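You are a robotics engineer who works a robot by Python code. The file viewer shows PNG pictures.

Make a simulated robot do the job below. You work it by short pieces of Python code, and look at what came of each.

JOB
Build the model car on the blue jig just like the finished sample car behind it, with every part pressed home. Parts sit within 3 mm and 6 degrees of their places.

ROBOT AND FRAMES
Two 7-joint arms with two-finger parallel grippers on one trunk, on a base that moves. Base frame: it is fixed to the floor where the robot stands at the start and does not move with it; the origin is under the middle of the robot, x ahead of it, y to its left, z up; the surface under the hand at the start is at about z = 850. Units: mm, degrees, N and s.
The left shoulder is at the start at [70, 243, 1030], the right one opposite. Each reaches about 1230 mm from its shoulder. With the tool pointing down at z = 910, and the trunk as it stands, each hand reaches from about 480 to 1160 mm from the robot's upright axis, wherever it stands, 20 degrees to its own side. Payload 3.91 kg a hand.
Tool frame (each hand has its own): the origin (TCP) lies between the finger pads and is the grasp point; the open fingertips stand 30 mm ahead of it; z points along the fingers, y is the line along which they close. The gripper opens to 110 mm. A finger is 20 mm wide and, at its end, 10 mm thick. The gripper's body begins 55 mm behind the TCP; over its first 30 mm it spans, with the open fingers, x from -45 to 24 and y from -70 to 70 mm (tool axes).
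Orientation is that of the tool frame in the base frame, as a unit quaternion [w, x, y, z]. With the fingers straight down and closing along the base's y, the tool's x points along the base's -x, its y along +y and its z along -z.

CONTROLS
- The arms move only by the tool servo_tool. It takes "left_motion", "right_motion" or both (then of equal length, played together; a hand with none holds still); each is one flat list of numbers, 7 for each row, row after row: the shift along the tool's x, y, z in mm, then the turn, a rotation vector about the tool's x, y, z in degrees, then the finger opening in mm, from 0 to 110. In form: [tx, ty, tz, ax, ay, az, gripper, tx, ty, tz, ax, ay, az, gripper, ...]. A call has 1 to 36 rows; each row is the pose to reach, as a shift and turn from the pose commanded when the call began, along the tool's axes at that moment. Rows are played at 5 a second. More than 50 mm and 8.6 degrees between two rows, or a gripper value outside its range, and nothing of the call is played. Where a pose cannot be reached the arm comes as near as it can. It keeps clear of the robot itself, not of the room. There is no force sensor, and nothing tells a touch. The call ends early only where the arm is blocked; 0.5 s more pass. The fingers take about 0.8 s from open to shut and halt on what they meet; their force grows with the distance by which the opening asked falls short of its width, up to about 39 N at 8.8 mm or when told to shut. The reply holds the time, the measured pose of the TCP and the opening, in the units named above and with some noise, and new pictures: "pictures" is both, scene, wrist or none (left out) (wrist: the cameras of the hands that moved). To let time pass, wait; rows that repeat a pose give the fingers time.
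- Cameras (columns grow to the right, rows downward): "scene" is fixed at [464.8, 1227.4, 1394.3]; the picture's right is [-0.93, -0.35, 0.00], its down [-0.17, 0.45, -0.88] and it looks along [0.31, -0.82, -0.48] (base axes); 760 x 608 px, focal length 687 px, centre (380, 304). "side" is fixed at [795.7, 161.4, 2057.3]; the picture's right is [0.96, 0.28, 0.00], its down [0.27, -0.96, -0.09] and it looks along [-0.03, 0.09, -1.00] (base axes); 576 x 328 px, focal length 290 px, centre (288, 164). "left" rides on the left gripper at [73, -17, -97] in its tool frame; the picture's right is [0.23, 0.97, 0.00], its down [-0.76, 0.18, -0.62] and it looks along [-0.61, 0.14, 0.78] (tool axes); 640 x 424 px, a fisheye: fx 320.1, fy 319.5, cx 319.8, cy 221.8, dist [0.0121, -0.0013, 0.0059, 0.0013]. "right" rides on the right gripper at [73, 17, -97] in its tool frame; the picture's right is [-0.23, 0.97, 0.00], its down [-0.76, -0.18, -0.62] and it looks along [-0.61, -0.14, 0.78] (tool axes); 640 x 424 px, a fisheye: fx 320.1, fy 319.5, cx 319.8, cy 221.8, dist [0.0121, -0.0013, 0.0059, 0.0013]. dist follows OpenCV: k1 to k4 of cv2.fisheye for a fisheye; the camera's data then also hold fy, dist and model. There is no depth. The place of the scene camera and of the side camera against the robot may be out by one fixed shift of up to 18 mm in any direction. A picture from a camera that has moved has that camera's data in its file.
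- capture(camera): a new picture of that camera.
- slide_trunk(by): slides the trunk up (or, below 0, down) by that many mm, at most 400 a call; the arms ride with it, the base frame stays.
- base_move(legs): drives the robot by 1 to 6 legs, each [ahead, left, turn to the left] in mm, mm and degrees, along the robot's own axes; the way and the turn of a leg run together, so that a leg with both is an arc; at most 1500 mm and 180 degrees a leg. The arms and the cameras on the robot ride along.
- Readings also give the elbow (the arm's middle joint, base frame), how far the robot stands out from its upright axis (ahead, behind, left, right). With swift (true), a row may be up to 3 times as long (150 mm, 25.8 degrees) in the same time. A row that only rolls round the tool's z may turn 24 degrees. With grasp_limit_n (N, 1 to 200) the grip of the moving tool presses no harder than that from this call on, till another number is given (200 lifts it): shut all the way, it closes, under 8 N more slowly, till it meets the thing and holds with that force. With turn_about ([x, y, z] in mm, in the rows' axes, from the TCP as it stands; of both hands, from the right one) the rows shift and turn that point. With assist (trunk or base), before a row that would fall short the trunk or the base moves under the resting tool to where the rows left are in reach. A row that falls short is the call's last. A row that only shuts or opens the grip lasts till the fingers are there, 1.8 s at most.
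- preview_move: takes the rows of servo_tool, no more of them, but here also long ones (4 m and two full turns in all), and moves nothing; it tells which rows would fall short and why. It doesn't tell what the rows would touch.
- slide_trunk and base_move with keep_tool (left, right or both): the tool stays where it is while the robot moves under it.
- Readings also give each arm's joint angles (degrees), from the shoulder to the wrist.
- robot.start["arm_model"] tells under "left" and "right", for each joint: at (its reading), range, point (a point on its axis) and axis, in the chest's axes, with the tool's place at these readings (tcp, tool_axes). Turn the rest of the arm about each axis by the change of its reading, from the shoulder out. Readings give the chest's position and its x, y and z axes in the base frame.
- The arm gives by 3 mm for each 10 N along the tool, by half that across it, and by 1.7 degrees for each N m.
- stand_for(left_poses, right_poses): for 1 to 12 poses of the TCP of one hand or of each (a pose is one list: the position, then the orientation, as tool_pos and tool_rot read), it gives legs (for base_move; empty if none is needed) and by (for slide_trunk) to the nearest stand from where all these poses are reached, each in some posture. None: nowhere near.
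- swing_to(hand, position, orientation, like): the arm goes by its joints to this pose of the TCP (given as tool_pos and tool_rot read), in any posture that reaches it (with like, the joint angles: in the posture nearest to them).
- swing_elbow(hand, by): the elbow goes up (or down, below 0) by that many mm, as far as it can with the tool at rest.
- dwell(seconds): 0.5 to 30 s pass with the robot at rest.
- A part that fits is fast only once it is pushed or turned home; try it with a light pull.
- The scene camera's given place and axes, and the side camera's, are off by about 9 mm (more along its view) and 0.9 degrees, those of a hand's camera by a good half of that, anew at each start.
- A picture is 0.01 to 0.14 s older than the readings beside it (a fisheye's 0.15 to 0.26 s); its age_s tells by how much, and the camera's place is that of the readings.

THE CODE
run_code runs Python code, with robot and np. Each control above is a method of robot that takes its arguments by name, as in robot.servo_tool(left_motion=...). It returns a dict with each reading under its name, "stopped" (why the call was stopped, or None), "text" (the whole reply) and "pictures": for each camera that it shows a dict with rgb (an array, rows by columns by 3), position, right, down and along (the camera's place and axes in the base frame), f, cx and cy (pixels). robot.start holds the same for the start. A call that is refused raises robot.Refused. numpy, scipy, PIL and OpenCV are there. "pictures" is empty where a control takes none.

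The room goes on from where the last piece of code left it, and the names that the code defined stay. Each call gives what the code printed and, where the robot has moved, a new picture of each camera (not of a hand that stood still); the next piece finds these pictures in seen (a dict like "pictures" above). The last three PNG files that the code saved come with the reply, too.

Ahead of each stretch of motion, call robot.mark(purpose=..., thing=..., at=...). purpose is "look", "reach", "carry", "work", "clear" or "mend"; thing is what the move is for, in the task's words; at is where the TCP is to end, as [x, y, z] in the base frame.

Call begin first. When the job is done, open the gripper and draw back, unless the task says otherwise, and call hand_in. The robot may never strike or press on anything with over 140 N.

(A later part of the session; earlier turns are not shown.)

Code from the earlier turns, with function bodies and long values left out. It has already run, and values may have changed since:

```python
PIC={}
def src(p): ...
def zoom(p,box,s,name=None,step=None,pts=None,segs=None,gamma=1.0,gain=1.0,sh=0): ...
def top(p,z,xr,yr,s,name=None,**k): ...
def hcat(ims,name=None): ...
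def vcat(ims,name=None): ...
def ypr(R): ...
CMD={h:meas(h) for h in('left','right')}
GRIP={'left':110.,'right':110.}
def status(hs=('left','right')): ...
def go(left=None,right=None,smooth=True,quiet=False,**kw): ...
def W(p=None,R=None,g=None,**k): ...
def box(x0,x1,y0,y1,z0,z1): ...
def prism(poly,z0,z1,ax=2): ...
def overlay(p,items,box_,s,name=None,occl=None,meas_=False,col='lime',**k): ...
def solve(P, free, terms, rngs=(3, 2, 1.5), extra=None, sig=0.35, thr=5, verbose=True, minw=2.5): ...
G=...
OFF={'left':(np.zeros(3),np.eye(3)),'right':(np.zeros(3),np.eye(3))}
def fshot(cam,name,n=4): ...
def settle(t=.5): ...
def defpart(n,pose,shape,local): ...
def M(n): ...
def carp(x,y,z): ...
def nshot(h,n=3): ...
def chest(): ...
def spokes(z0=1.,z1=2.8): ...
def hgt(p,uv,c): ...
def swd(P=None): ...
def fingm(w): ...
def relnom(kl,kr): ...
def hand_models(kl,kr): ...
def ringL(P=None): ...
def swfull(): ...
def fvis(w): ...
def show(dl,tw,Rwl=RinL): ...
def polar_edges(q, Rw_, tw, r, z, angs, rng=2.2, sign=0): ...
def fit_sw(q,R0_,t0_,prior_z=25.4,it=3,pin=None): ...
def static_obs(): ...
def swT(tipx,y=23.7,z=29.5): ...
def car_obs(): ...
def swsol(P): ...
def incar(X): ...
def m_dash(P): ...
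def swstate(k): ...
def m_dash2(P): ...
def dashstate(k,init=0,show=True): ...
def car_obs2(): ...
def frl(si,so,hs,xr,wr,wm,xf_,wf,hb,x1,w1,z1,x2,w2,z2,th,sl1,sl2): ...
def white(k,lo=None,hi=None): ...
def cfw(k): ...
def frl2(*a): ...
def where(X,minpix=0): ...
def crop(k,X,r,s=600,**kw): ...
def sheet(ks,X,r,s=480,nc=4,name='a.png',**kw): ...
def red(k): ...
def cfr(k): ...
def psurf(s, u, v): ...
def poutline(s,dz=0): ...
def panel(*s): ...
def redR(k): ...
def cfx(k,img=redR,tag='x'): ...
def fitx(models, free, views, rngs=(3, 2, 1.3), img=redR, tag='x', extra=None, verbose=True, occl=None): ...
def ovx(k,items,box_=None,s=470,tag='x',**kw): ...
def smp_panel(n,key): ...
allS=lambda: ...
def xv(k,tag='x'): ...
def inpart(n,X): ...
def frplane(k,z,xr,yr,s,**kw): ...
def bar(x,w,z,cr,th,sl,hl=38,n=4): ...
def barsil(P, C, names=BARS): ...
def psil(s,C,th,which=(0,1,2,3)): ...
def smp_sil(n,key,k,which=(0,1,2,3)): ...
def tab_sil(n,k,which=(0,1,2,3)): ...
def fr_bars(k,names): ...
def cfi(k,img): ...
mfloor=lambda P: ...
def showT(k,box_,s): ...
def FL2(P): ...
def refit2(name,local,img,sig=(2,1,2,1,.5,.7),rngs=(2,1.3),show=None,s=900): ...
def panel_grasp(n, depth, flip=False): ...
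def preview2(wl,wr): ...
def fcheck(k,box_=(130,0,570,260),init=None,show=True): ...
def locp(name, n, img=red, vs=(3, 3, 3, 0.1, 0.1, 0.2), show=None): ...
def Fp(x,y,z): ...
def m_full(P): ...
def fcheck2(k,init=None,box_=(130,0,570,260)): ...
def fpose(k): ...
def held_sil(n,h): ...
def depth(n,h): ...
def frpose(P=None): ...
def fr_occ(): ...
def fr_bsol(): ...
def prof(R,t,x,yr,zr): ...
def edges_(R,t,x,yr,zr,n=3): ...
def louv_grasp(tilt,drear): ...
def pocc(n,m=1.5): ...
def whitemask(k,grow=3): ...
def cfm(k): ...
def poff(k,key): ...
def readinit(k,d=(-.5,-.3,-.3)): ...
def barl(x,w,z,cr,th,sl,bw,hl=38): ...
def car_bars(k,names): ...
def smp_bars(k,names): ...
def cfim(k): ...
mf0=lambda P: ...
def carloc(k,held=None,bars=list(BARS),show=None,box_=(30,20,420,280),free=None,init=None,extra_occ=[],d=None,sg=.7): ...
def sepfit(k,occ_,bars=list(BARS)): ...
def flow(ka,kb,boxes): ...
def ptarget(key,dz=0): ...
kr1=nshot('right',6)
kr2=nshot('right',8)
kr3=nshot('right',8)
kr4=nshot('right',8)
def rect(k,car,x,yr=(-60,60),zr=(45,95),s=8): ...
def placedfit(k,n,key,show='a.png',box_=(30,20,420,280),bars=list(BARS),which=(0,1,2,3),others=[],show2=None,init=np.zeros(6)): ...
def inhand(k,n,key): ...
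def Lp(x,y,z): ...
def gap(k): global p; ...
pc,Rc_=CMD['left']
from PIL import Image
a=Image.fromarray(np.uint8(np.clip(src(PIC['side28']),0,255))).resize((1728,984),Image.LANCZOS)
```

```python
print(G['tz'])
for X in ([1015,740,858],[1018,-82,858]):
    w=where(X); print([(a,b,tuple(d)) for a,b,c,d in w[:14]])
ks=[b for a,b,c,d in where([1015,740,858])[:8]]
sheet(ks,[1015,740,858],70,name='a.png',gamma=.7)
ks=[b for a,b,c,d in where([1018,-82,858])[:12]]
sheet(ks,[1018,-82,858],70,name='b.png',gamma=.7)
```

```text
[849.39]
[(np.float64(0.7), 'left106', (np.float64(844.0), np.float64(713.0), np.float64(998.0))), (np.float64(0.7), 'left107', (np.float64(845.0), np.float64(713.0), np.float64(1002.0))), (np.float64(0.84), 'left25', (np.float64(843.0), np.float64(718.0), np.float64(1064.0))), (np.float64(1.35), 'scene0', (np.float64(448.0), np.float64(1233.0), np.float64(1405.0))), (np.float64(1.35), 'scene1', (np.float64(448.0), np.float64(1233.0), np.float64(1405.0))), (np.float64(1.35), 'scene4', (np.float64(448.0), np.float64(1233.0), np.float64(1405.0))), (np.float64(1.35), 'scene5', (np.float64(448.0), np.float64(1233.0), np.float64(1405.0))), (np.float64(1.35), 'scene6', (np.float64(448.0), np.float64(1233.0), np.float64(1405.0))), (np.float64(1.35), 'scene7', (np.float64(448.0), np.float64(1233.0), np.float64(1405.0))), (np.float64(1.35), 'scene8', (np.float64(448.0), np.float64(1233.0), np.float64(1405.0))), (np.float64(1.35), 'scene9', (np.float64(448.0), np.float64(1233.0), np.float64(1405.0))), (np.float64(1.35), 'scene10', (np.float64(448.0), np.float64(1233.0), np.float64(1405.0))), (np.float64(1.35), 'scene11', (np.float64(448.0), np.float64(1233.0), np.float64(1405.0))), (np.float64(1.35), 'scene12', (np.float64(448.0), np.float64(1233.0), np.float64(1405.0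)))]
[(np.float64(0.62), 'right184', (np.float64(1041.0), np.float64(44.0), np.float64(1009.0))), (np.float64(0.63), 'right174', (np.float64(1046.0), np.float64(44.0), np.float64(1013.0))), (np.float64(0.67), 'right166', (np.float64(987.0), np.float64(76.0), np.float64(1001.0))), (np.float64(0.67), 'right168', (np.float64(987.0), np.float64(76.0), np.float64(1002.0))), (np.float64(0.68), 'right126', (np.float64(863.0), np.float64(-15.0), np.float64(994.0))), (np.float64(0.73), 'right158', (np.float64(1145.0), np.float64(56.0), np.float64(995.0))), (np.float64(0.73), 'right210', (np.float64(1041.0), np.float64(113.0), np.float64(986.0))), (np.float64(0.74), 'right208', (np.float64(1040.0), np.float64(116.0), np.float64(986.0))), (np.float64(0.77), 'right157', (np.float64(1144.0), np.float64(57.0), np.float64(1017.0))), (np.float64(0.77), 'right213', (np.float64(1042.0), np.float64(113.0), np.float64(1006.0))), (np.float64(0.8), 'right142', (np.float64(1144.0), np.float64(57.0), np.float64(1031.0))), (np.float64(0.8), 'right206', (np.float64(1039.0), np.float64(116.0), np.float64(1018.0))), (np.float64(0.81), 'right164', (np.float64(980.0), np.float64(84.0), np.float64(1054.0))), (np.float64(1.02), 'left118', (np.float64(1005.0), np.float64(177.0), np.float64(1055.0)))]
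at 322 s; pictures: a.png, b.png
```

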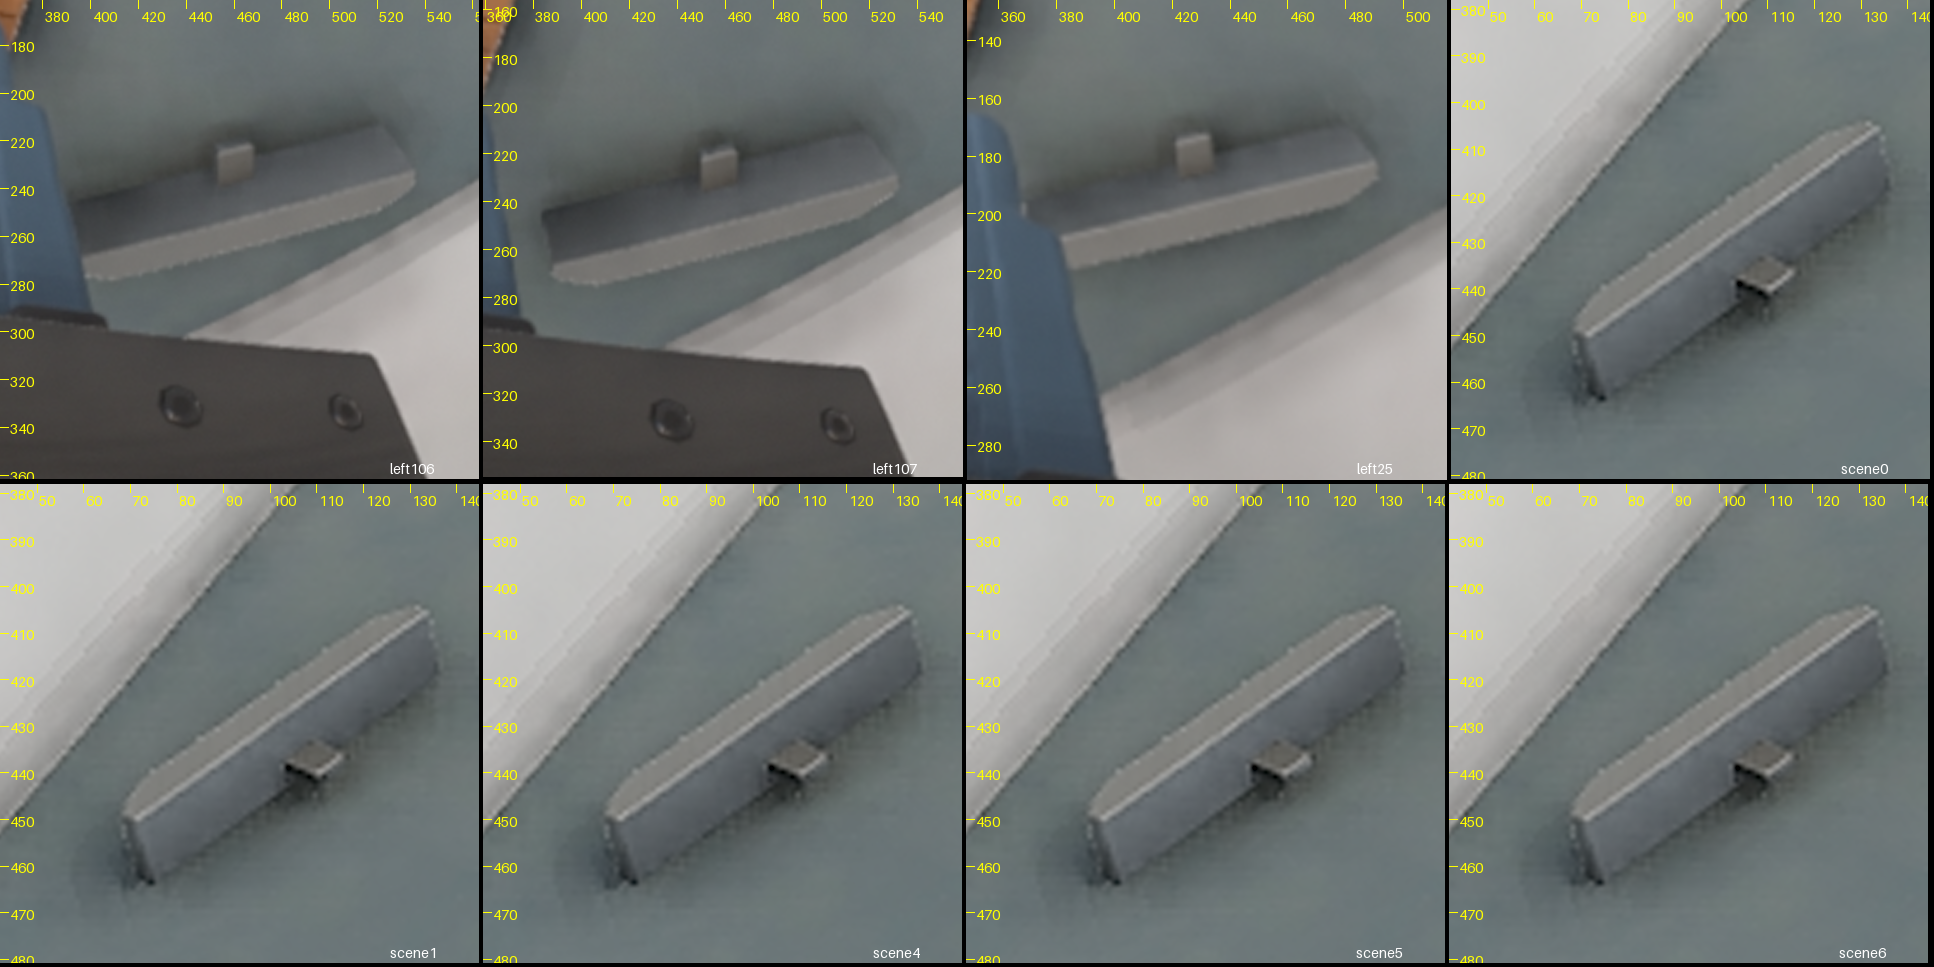

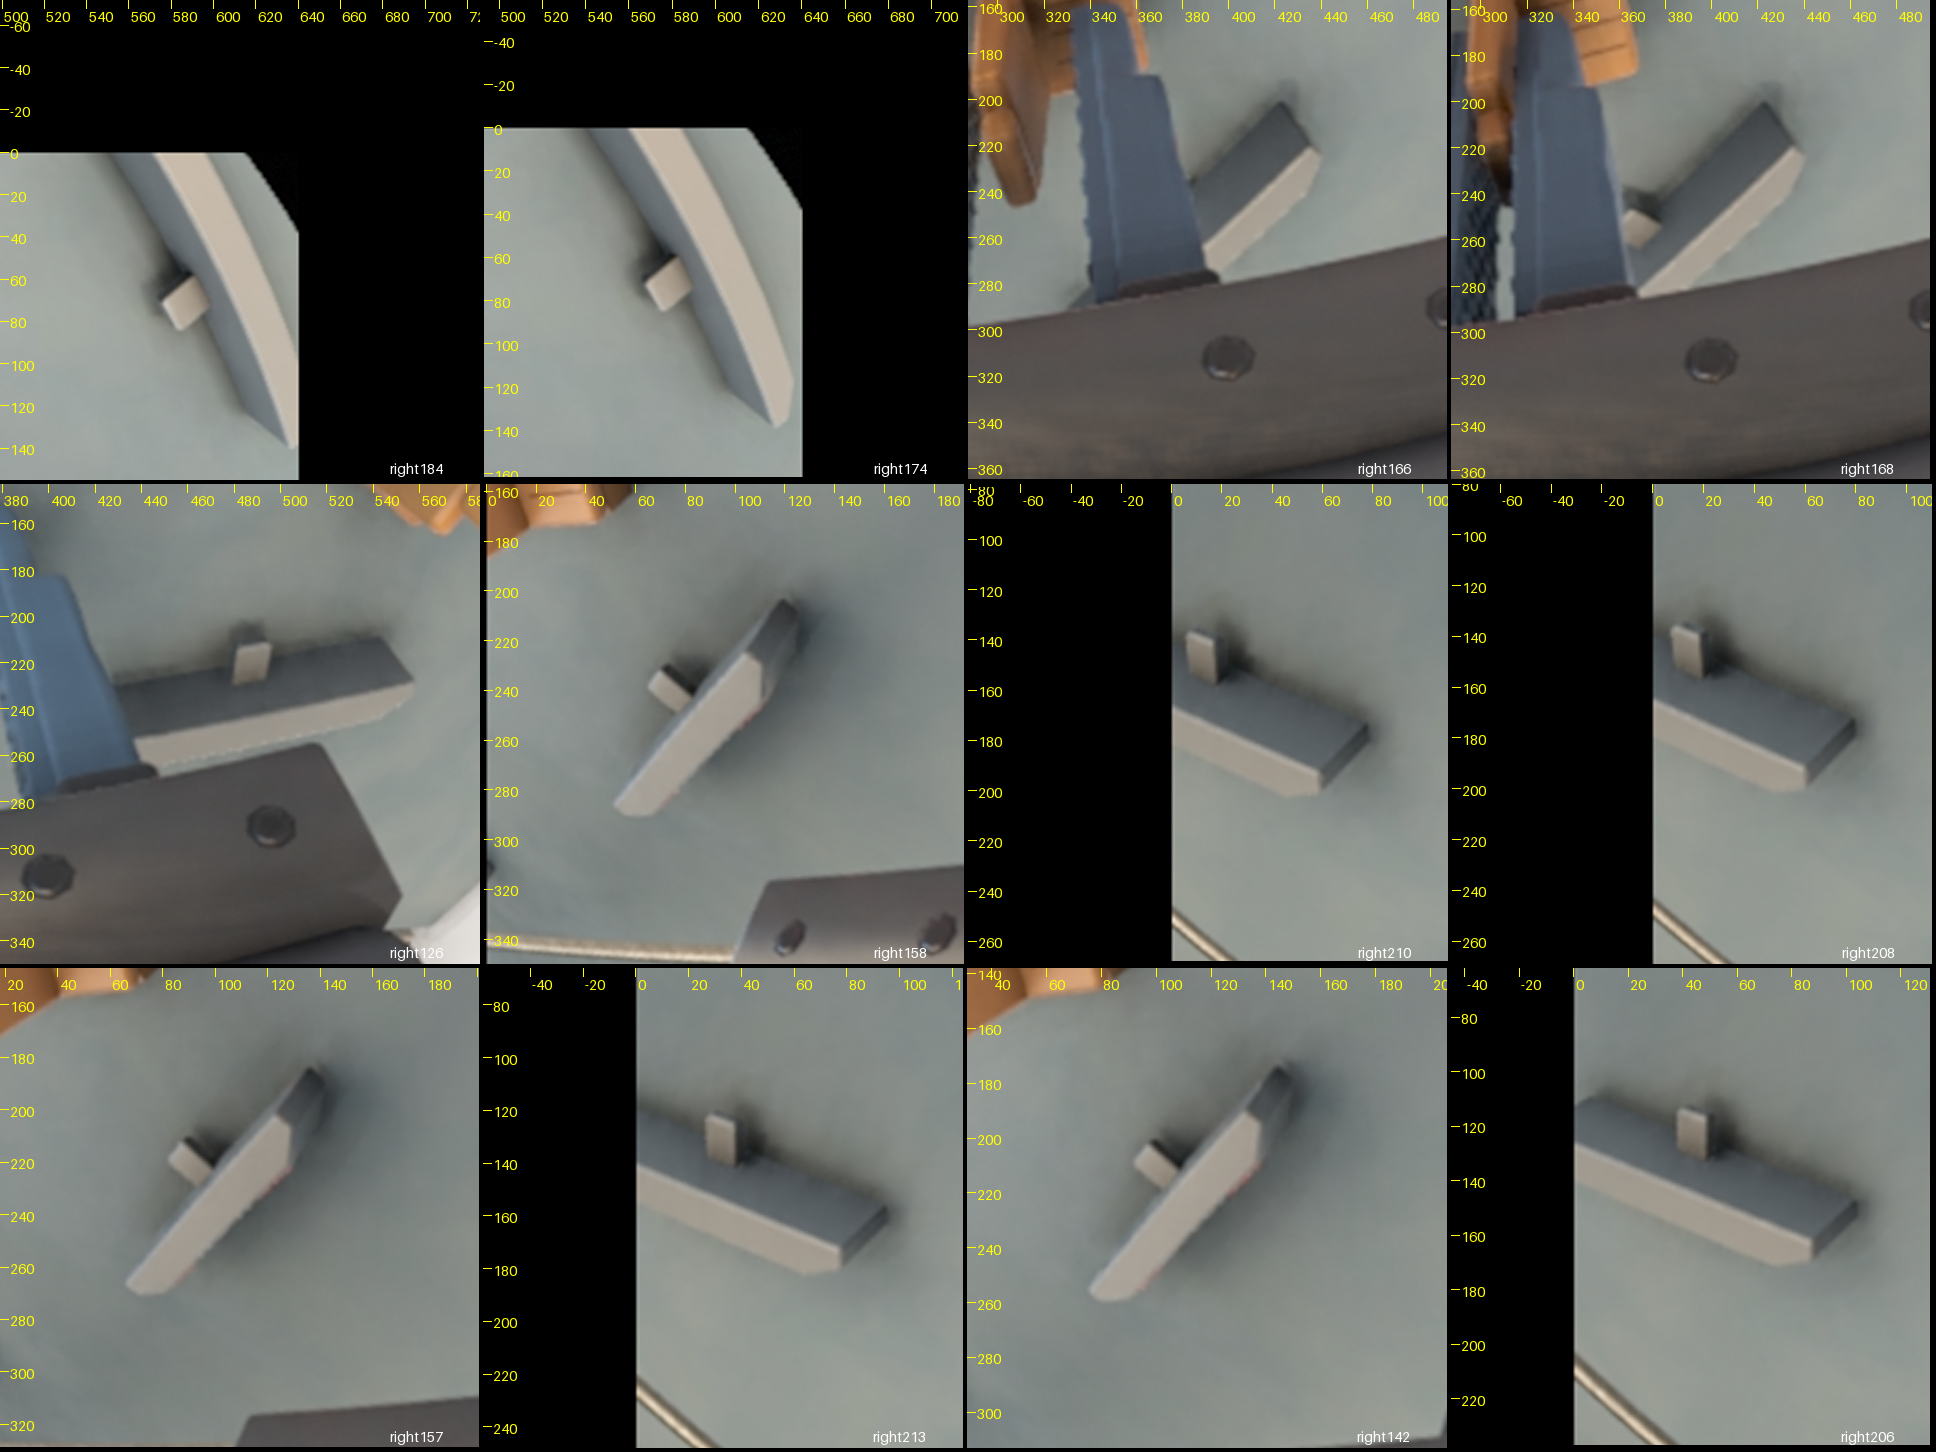

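```python
tz=G['tz'][0]
ims=[top(PIC[k],tz+22,(950,1080),(675,805),4.5,gamma=.7) for k in ['left107','left25','scene28','side28']]
ims2=[top(PIC[k],tz+22,(950,1080),(-150,-20),4.5,gamma=.7) for k in ['right142','right206','right126','right174']]
vcat([hcat(ims[:3]),hcat(ims2[:3])],'a.png')
```

```text
at 322 s; pictures: a.png
```

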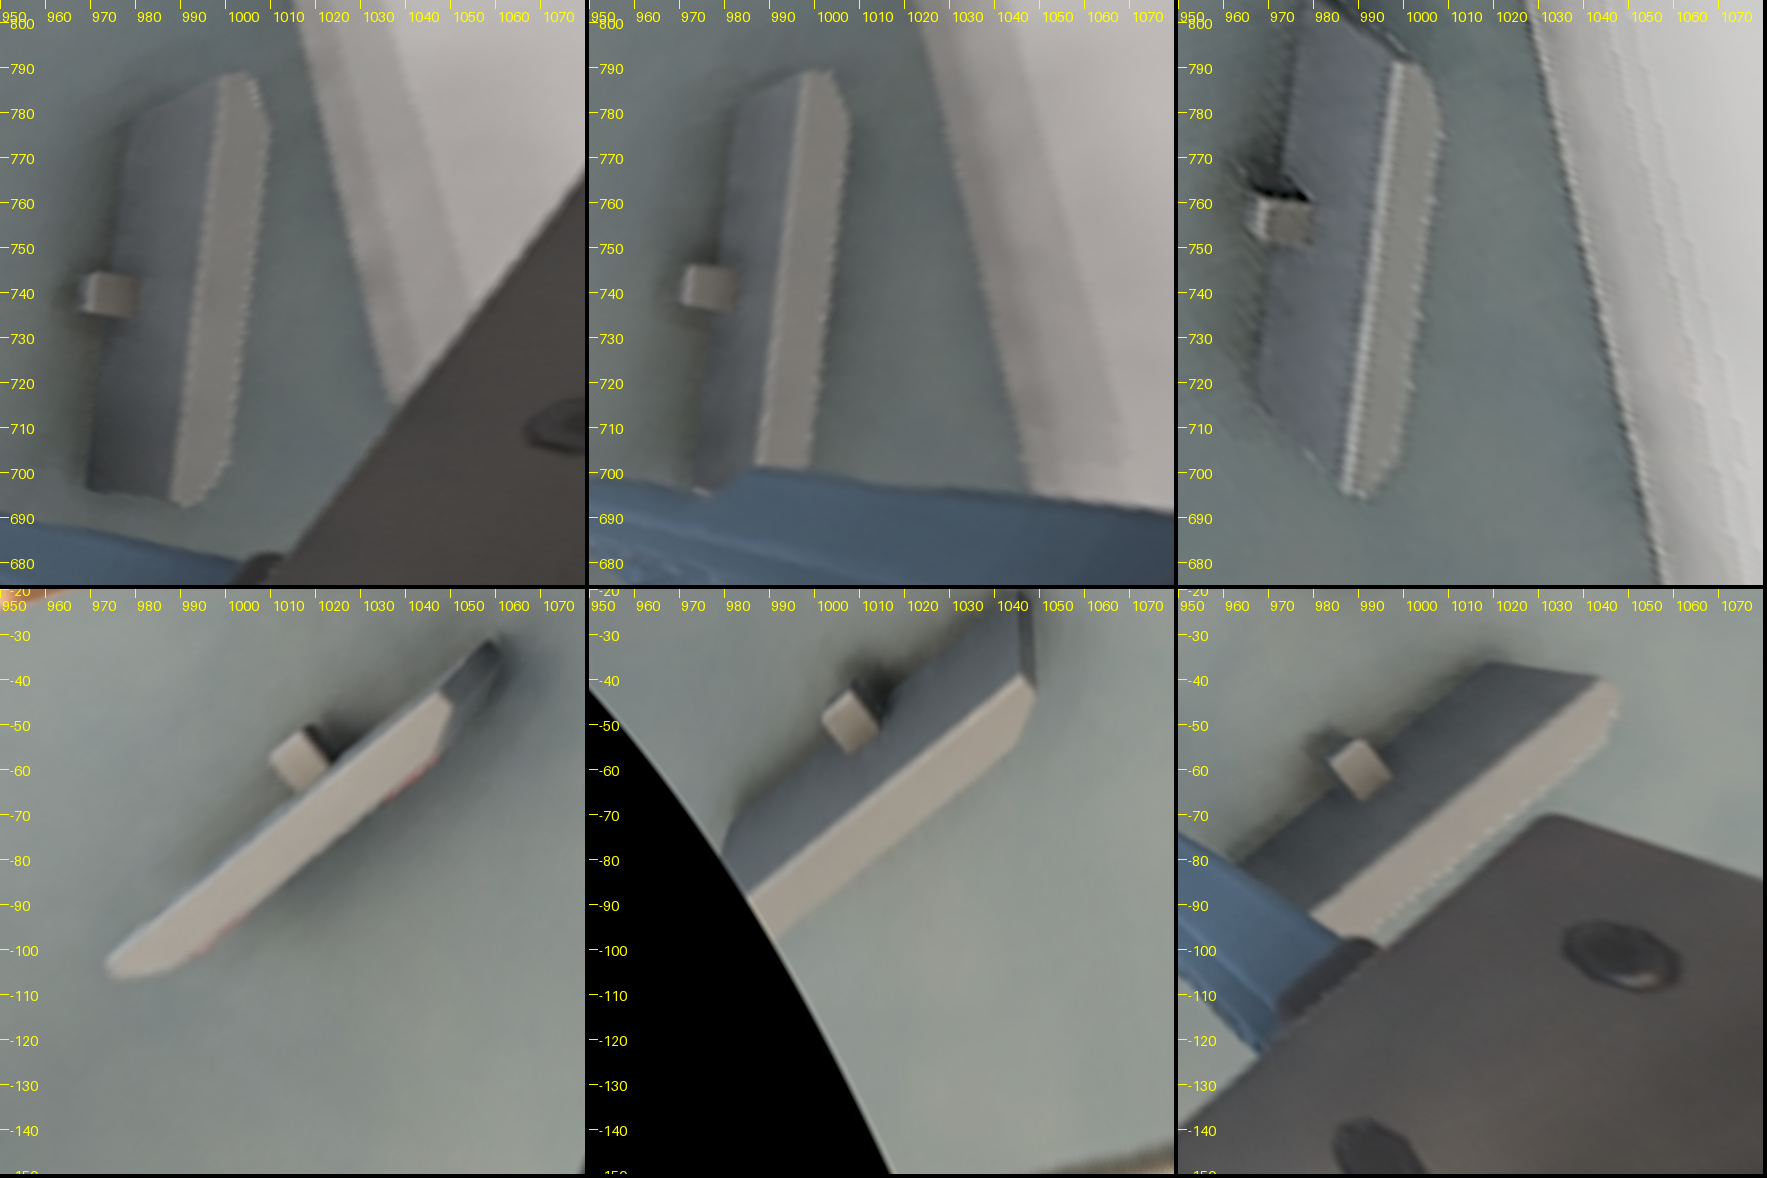

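```python
def bump_local(L,T,te,lo,H,tl,tw,t0,t1):
    return [prism([(0,-L),(te,-L),(T,-lo),(T,lo),(te,L),(0,L)],0,H),box(-tl,0,-tw,tw,t0,t1)]
defpart('bf',(993,742,-6),(48,11.5,5,37,22,11.5,4.7,5,9),bump_local)
defpart('br',(1010.5,-72.5,-51),(48,11.5,5,37,22,11.5,4.7,5,9),bump_local)
vf=['left106','left107','left25','scene28']; vr=['right142','right157','right158','right206','right208','right126','right174','right164','right166']
ims=[overlay(PIC[k],M('bf')(G),None,480,gamma=.7) for k in vf]+[overlay(PIC[k],M('br')(G),None,480,gamma=.7) for k in vr[:8]]
vcat([hcat(ims[i:i+4]) for i in range(0,12,4)],'a.png')
w=where([695,273,880]); print([(a,b) for a,b,c,d in w[:60]])
```

```text
[(np.float64(0.52), 'left9'), (np.float64(0.52), 'left10'), (np.float64(0.54), 'left8'), (np.float64(0.56), 'left111'), (np.float64(0.56), 'left113'), (np.float64(0.56), 'left115'), (np.float64(0.56), 'left116'), (np.float64(0.56), 'right162'), (np.float64(0.56), 'right163'), (np.float64(0.57), 'left114'), (np.float64(0.57), 'left117'), (np.float64(0.57), 'left141'), (np.float64(0.57), 'left143'), (np.float64(0.57), 'left144'), (np.float64(0.57), 'left145'), (np.float64(0.57), 'left146'), (np.float64(0.57), 'left148'), (np.float64(0.57), 'left149'), (np.float64(0.57), 'left151'), (np.float64(0.57), 'left153'), (np.float64(0.57), 'left154'), (np.float64(0.57), 'left155'), (np.float64(0.58), 'right161'), (np.float64(0.59), 'left21'), (np.float64(0.59), 'left22'), (np.float64(0.59), 'left24'), (np.float64(0.59), 'right120'), (np.float64(0.59), 'right122'), (np.float64(0.59), 'right160'), (np.float64(0.6), 'left7'), (np.float64(0.6), 'left15'), (np.float64(0.6), 'left16'), (np.float64(0.6), 'left17'), (np.float64(0.6), 'left18'), (np.float64(0.6), 'left19'), (np.float64(0.6), 'left23'), (np.float64(0.6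), 'left125'), (np.float64(0.6), 'left127'), (np.float64(0.61), 'left20'), (np.float64(0.62), 'left109'), (np.float64(0.62), 'right171'), (np.float64(0.62), 'right172'), (np.float64(0.64), 'left14'), (np.float64(0.65), 'right119'), (np.float64(0.65), 'right170'), (np.float64(0.67), 'right101'), (np.float64(0.67), 'right102'), (np.float64(0.67), 'right104'), (np.float64(0.67), 'right105'), (np.float64(0.67), 'right108'), (np.float64(0.67), 'left123'), (np.float64(0.67), 'right159'), (np.float64(0.68), 'right103'), (np.float64(0.69), 'right169'), (np.float64(0.7), 'right150'), (np.float64(0.7), 'right152'), (np.float64(0.71), 'right10'), (np.float64(0.71), 'right11'), (np.float64(0.73), 'right147'), (np.float64(0.73), 'left181')]
at 322 s; pictures: a.png
```

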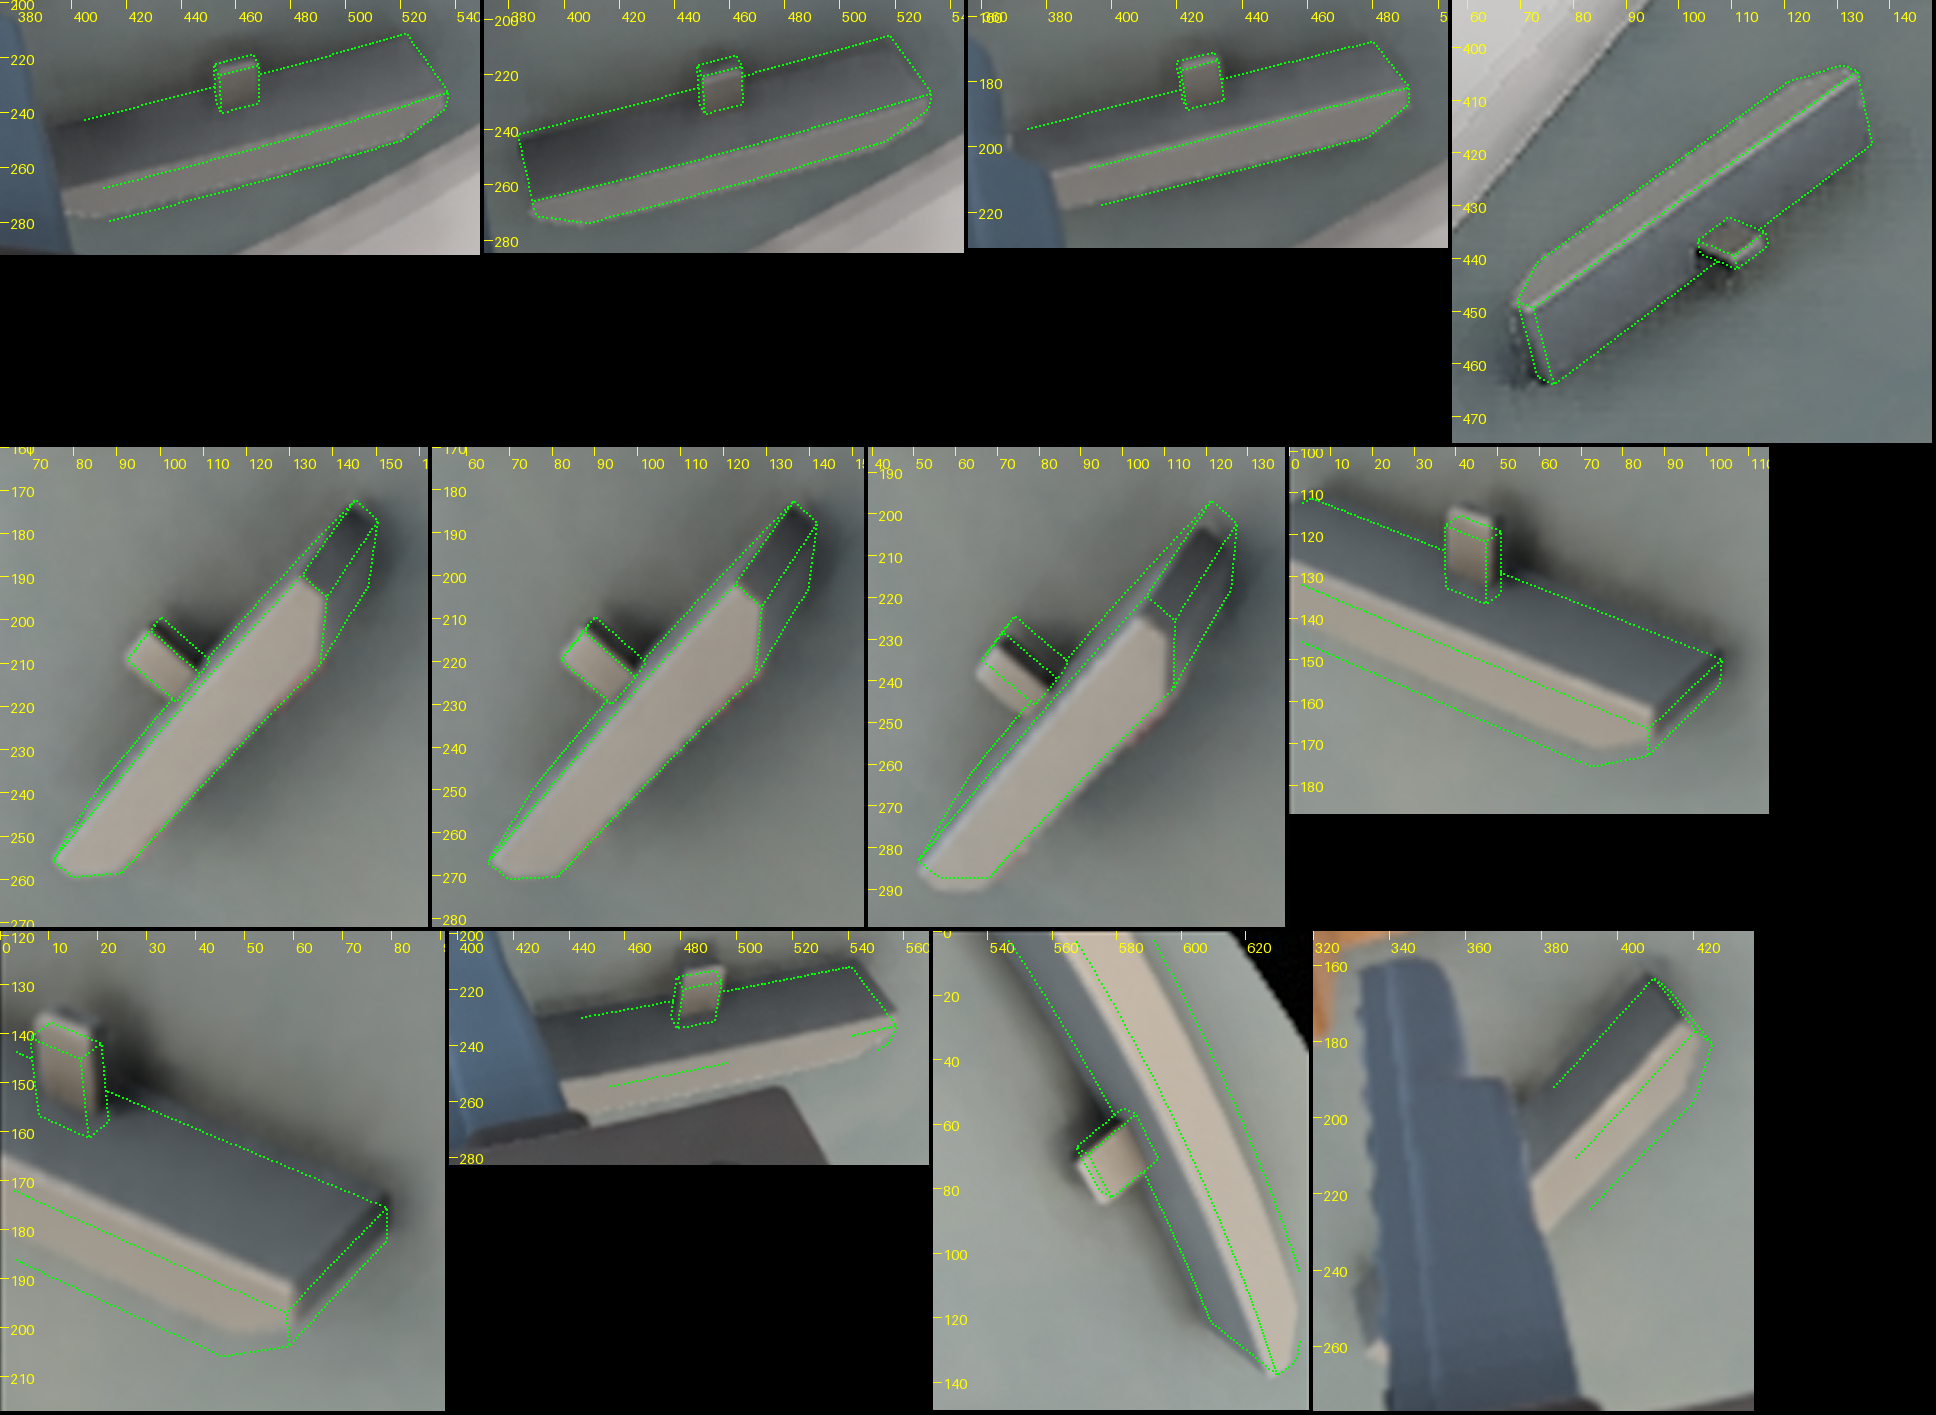

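```python
def fitb(n,views,free,rngs=(4,2.5,1.5),img=None):
    fr=dict(free); terms=[]
    for k,s in views.items():
        G['b_'+k]=G.get('b_'+k,np.zeros(3))
        def c(P,k=k):
            q=dict(PIC[k]); q.pop('imask',None); q['position']=q['position']+P['b_'+k]
            return q
        fr['b_'+k]=(s,0); terms.append((k,c,M(n),True))
    solve(G,fr,terms,rngs)
G['br_s'][4]=19; G['br'][:2]=(1009.8,-71.7)
vr={k:1.2 for k in ['right142','right157','right206','right208','right126','right174','right164','right166']}
fitb('br',vr,{'br':[3,3,3],'br_s':1.5})
vf={k:1.2 for k in ['left106','left107','left25','scene28']}
G['bf_s']=G['br_s'].copy(); G['bf_s'][4]=21
fitb('bf',vf,{'bf':[3,3,3],'bf_s':[.5,.5,.3,.5,2,.3,.2,.5,.5]})
ims=[ovx(k,M('bf')(G),None,480,tag='b',gamma=.7) for k in vf]+[ovx(k,M('br')(G),None,480,tag='b',gamma=.7) for k in vr]
vcat([hcat(ims[i:i+4]) for i in range(0,12,4)],'a.png')
sheet(['left3','left4','right3','left5','left6','left7','left8','scene0'],[695,273,880],110,name='b.png',gamma=.8)
```

```text
right142:127/0.22 right157:134/0.19 right206:109/0.20 right208:90/0.20 right126:105/0.20 right174:203/0.27 right164:48/0.24 right166:52/0.21
   br [1008.52  -72.14  -50.86] +- [0.45 0.53 0.06]
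   br_s [48.11 11.6   6.17 37.37 20.42 12.26  5.08  7.57  7.61] +- [0.18 0.07 0.23 0.61 0.12 0.12 0.08 0.2  0.17]
   b_right142 [-0.63  1.1  -0.5 ] +- [0.64 0.64 0.74]
   b_right157 [-0.79  1.28  0.1 ] +- [0.65 0.64 0.69]
   b_right206 [ 0.02 -0.94  0.38] +- [0.46 0.73 0.65]
   b_right208 [-0.19 -1.12  0.52] +- [0.45 0.74 0.54]
   b_right126 [ 0.04 -2.38 -0.78] +- [0.75 0.52 0.59]
   b_right174 [0.23 1.08 2.06] +- [0.46 0.58 0.64]
   b_right164 [ 0.23 -1.08  0.44] +- [0.52 0.7  0.79]
   b_right166 [ 1.3   2.13 -1.86] +- [0.58 0.74 0.76]
left106:131/0.18 left107:149/0.20 left25:107/0.14 scene28:97/0.20
   bf [993.62 741.94  -6.96] +- [0.73 0.62 0.1 ]
   bf_s [48.23 12.23  6.35 37.62 19.98 12.42  5.    7.44  7.43] +- [0.23 0.1  0.26 0.43 0.15 0.21 0.09 0.28 0.27]
   b_left106 [ 0.58  0.13 -0.07] +- [0.79 0.64 0.66]
   b_left107 [-0.57  0.38 -1.31] +- [0.76 0.63 0.62]
   b_left25 [ 0.26 -0.27  0.36] +- [0.77 0.64 0.85]
   b_scene28 [-0.36 -0.24 -0.09] +- [0.89 0.83 0.8 ]
at 322 s; pictures: a.png, b.png
```

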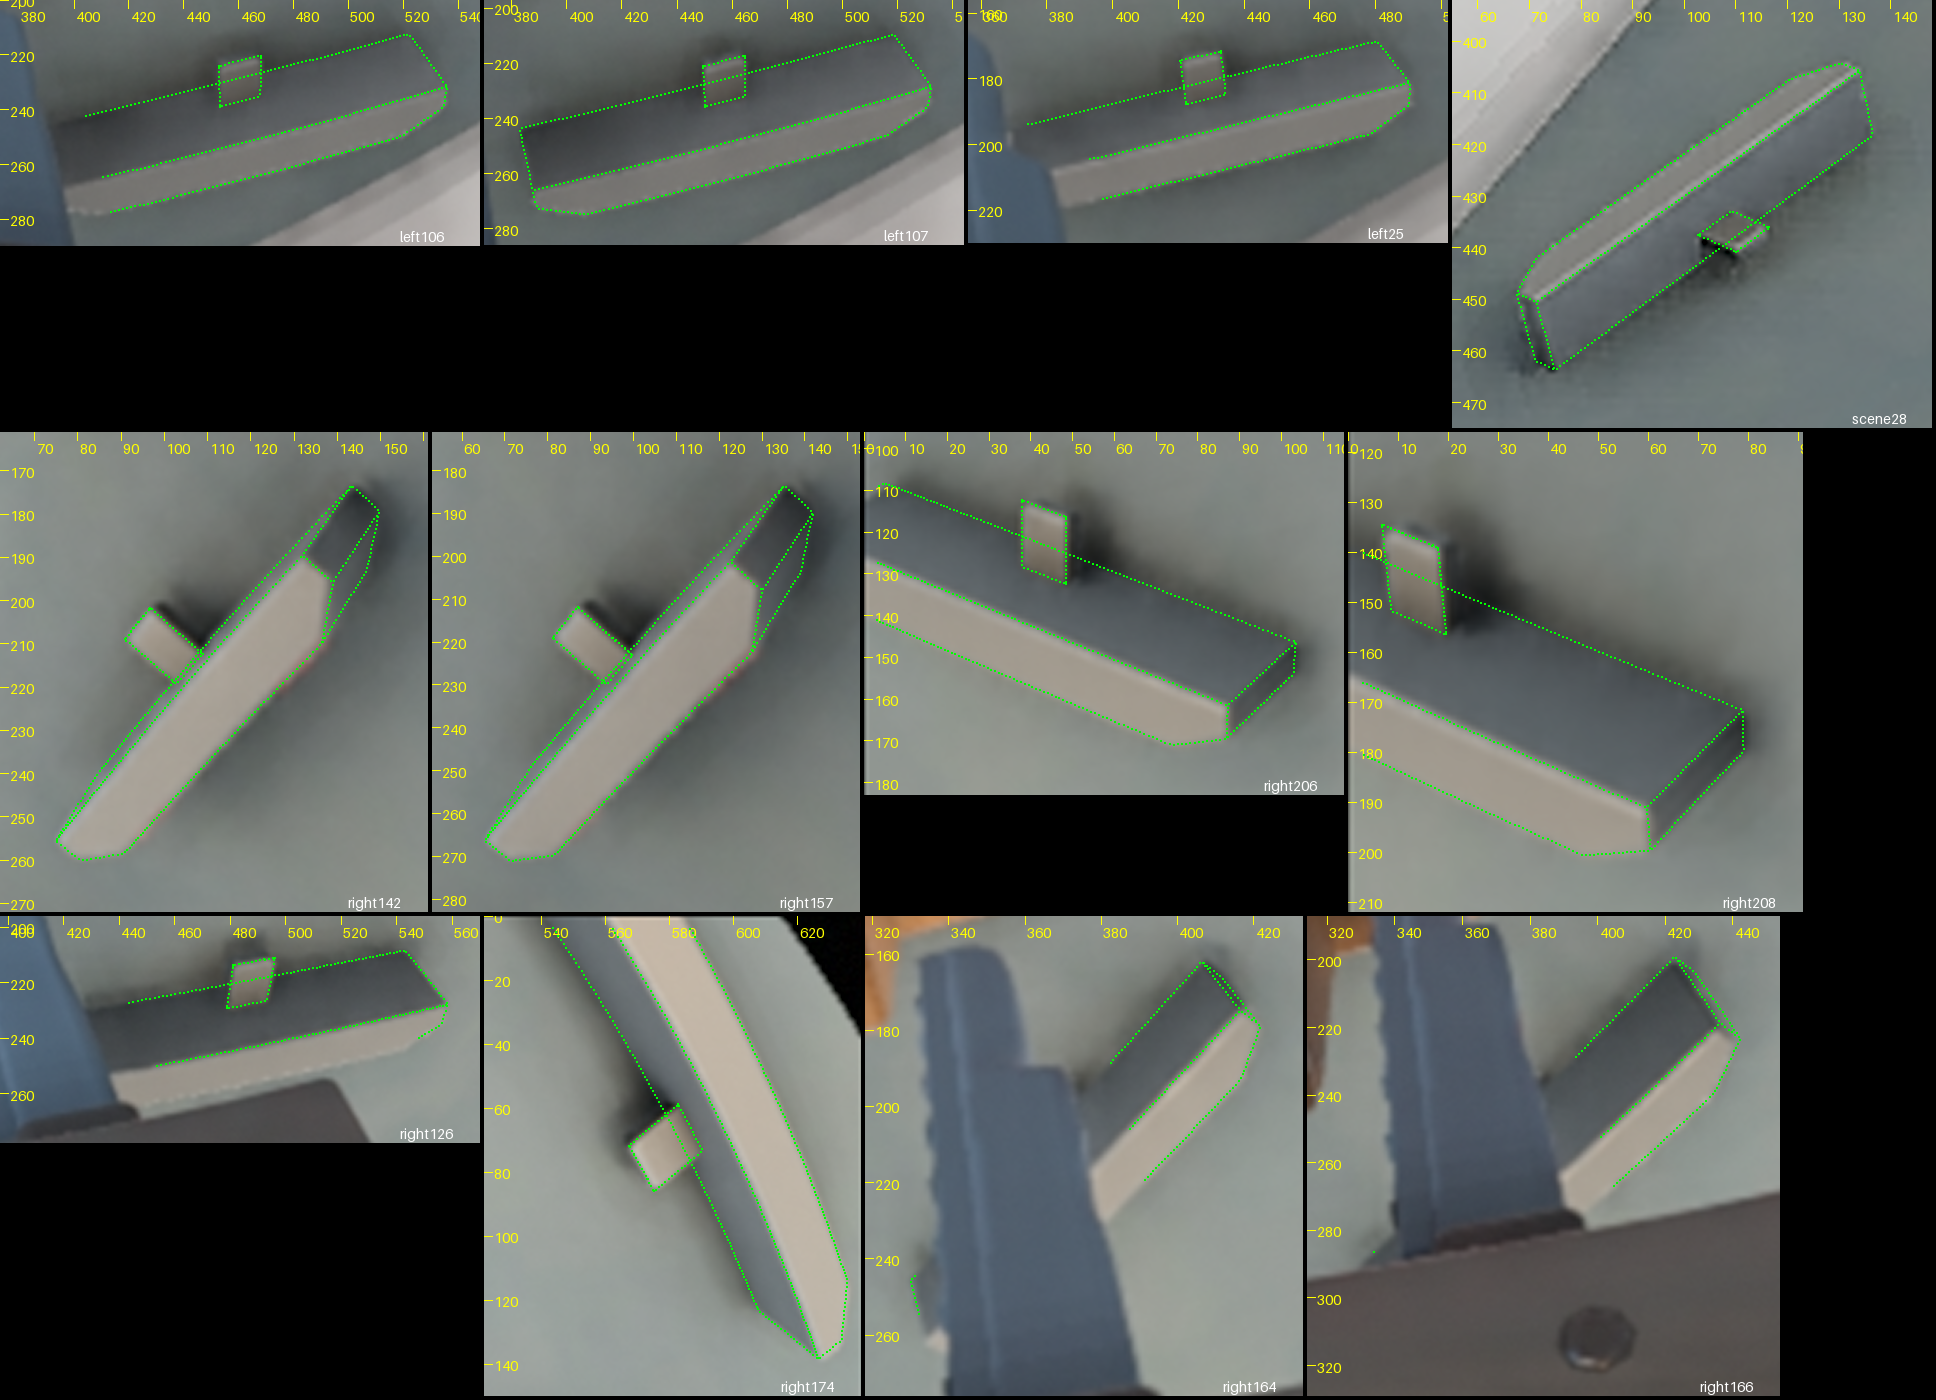

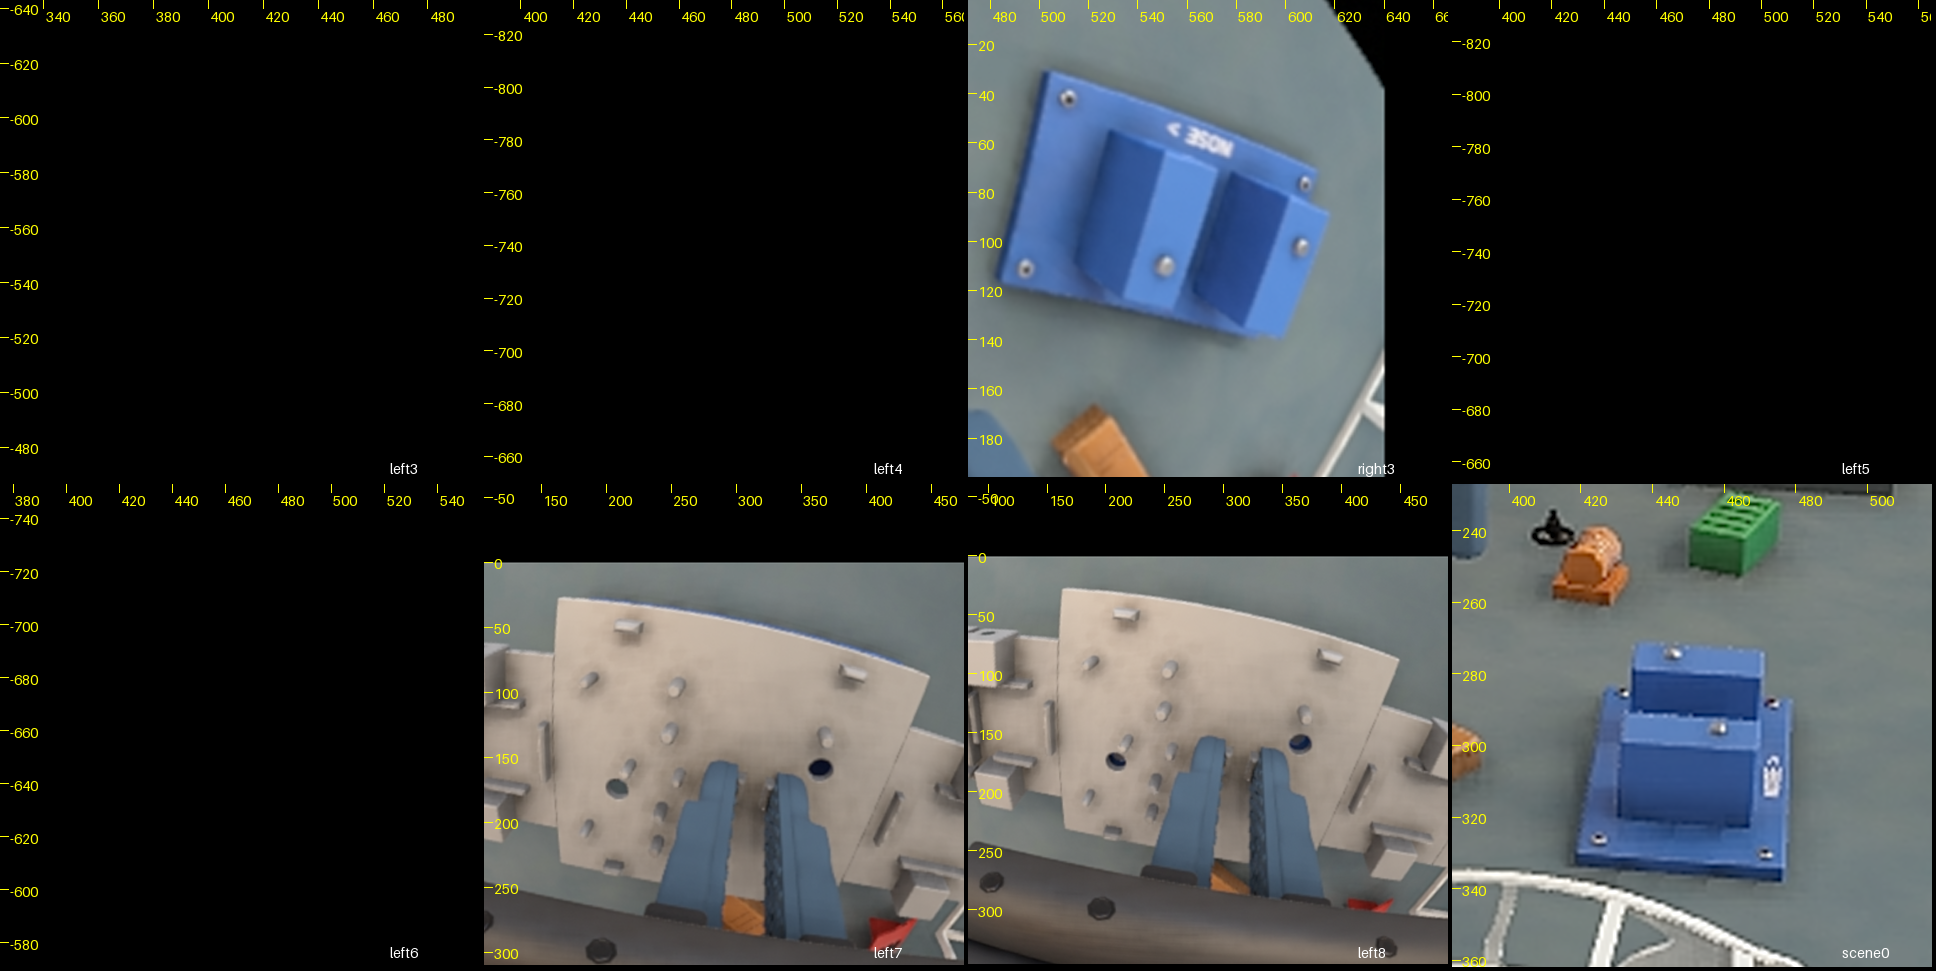

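```python
G['br_s'][7]=3.6; G['bf_s'][7]=3.6
w=where([1112,79.5,858]); print([(a,b) for a,b,c,d in w[:30]])
sheet([kr1,kr2,kr3,kr4,'right142','right157','left118','right164'],[1112,79.5,858],55,name='a.png',gamma=.8)
X=carp(-31,0,78); w=where(X); print([(a,b) for a,b,c,d in w if int(''.join(c for c in b if c.isdigit()) or 0)>=177][:30])
```

```text
[(np.float64(0.47), 'right208'), (np.float64(0.47), 'right210'), (np.float64(0.52), 'right213'), (np.float64(0.56), 'right206'), (np.float64(1.44), 'left136'), (np.float64(1.44), 'left138'), (np.float64(1.44), 'left139'), (np.float64(1.52), 'left134'), (np.float64(1.59), 'right1'), (np.float64(1.67), 'right159'), (np.float64(1.76), 'right0'), (np.float64(1.88), 'left129'), (np.float64(2.09), 'scene0'), (np.float64(2.09), 'scene1'), (np.float64(2.09), 'scene4'), (np.float64(2.09), 'scene5'), (np.float64(2.09), 'scene6'), (np.float64(2.09), 'scene7'), (np.float64(2.09), 'scene8'), (np.float64(2.09), 'scene9'), (np.float64(2.09), 'scene10'), (np.float64(2.09), 'scene11'), (np.float64(2.09), 'scene12'), (np.float64(2.09), 'scene13'), (np.float64(2.09), 'scene14'), (np.float64(2.09), 'scene15'), (np.float64(2.09), 'scene16'), (np.float64(2.09), 'scene17'), (np.float64(2.09), 'scene18'), (np.float64(2.09), 'scene19')]
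[(np.float64(0.44), 'left181'), (np.float64(0.44), 'left182'), (np.float64(0.45), 'left180'), (np.float64(0.47), 'left179'), (np.float64(0.48), 'right204'), (np.float64(0.49), 'right203'), (np.float64(0.5), 'right202'), (np.float64(0.53), 'right201'), (np.float64(0.54), 'left183'), (np.float64(0.55), 'left207'), (np.float64(0.55), 'left209'), (np.float64(0.55), 'left211'), (np.float64(0.56), 'left177'), (np.float64(0.56), 'left214'), (np.float64(0.56), 'left215'), (np.float64(0.56), 'left217'), (np.float64(0.56), 'left218'), (np.float64(0.56), 'left219'), (np.float64(0.56), 'left220'), (np.float64(0.56), 'left221'), (np.float64(0.56), 'left222'), (np.float64(0.57), 'left212'), (np.float64(0.58), 'left216'), (np.float64(0.59), 'left205'), (np.float64(0.63), 'right190'), (np.float64(0.63), 'right197'), (np.float64(0.64), 'right188'), (np.float64(0.64), 'right192'), (np.float64(0.64), 'right195'), (np.float64(0.64), 'right196')]
at 322 s; pictures: a.png
```

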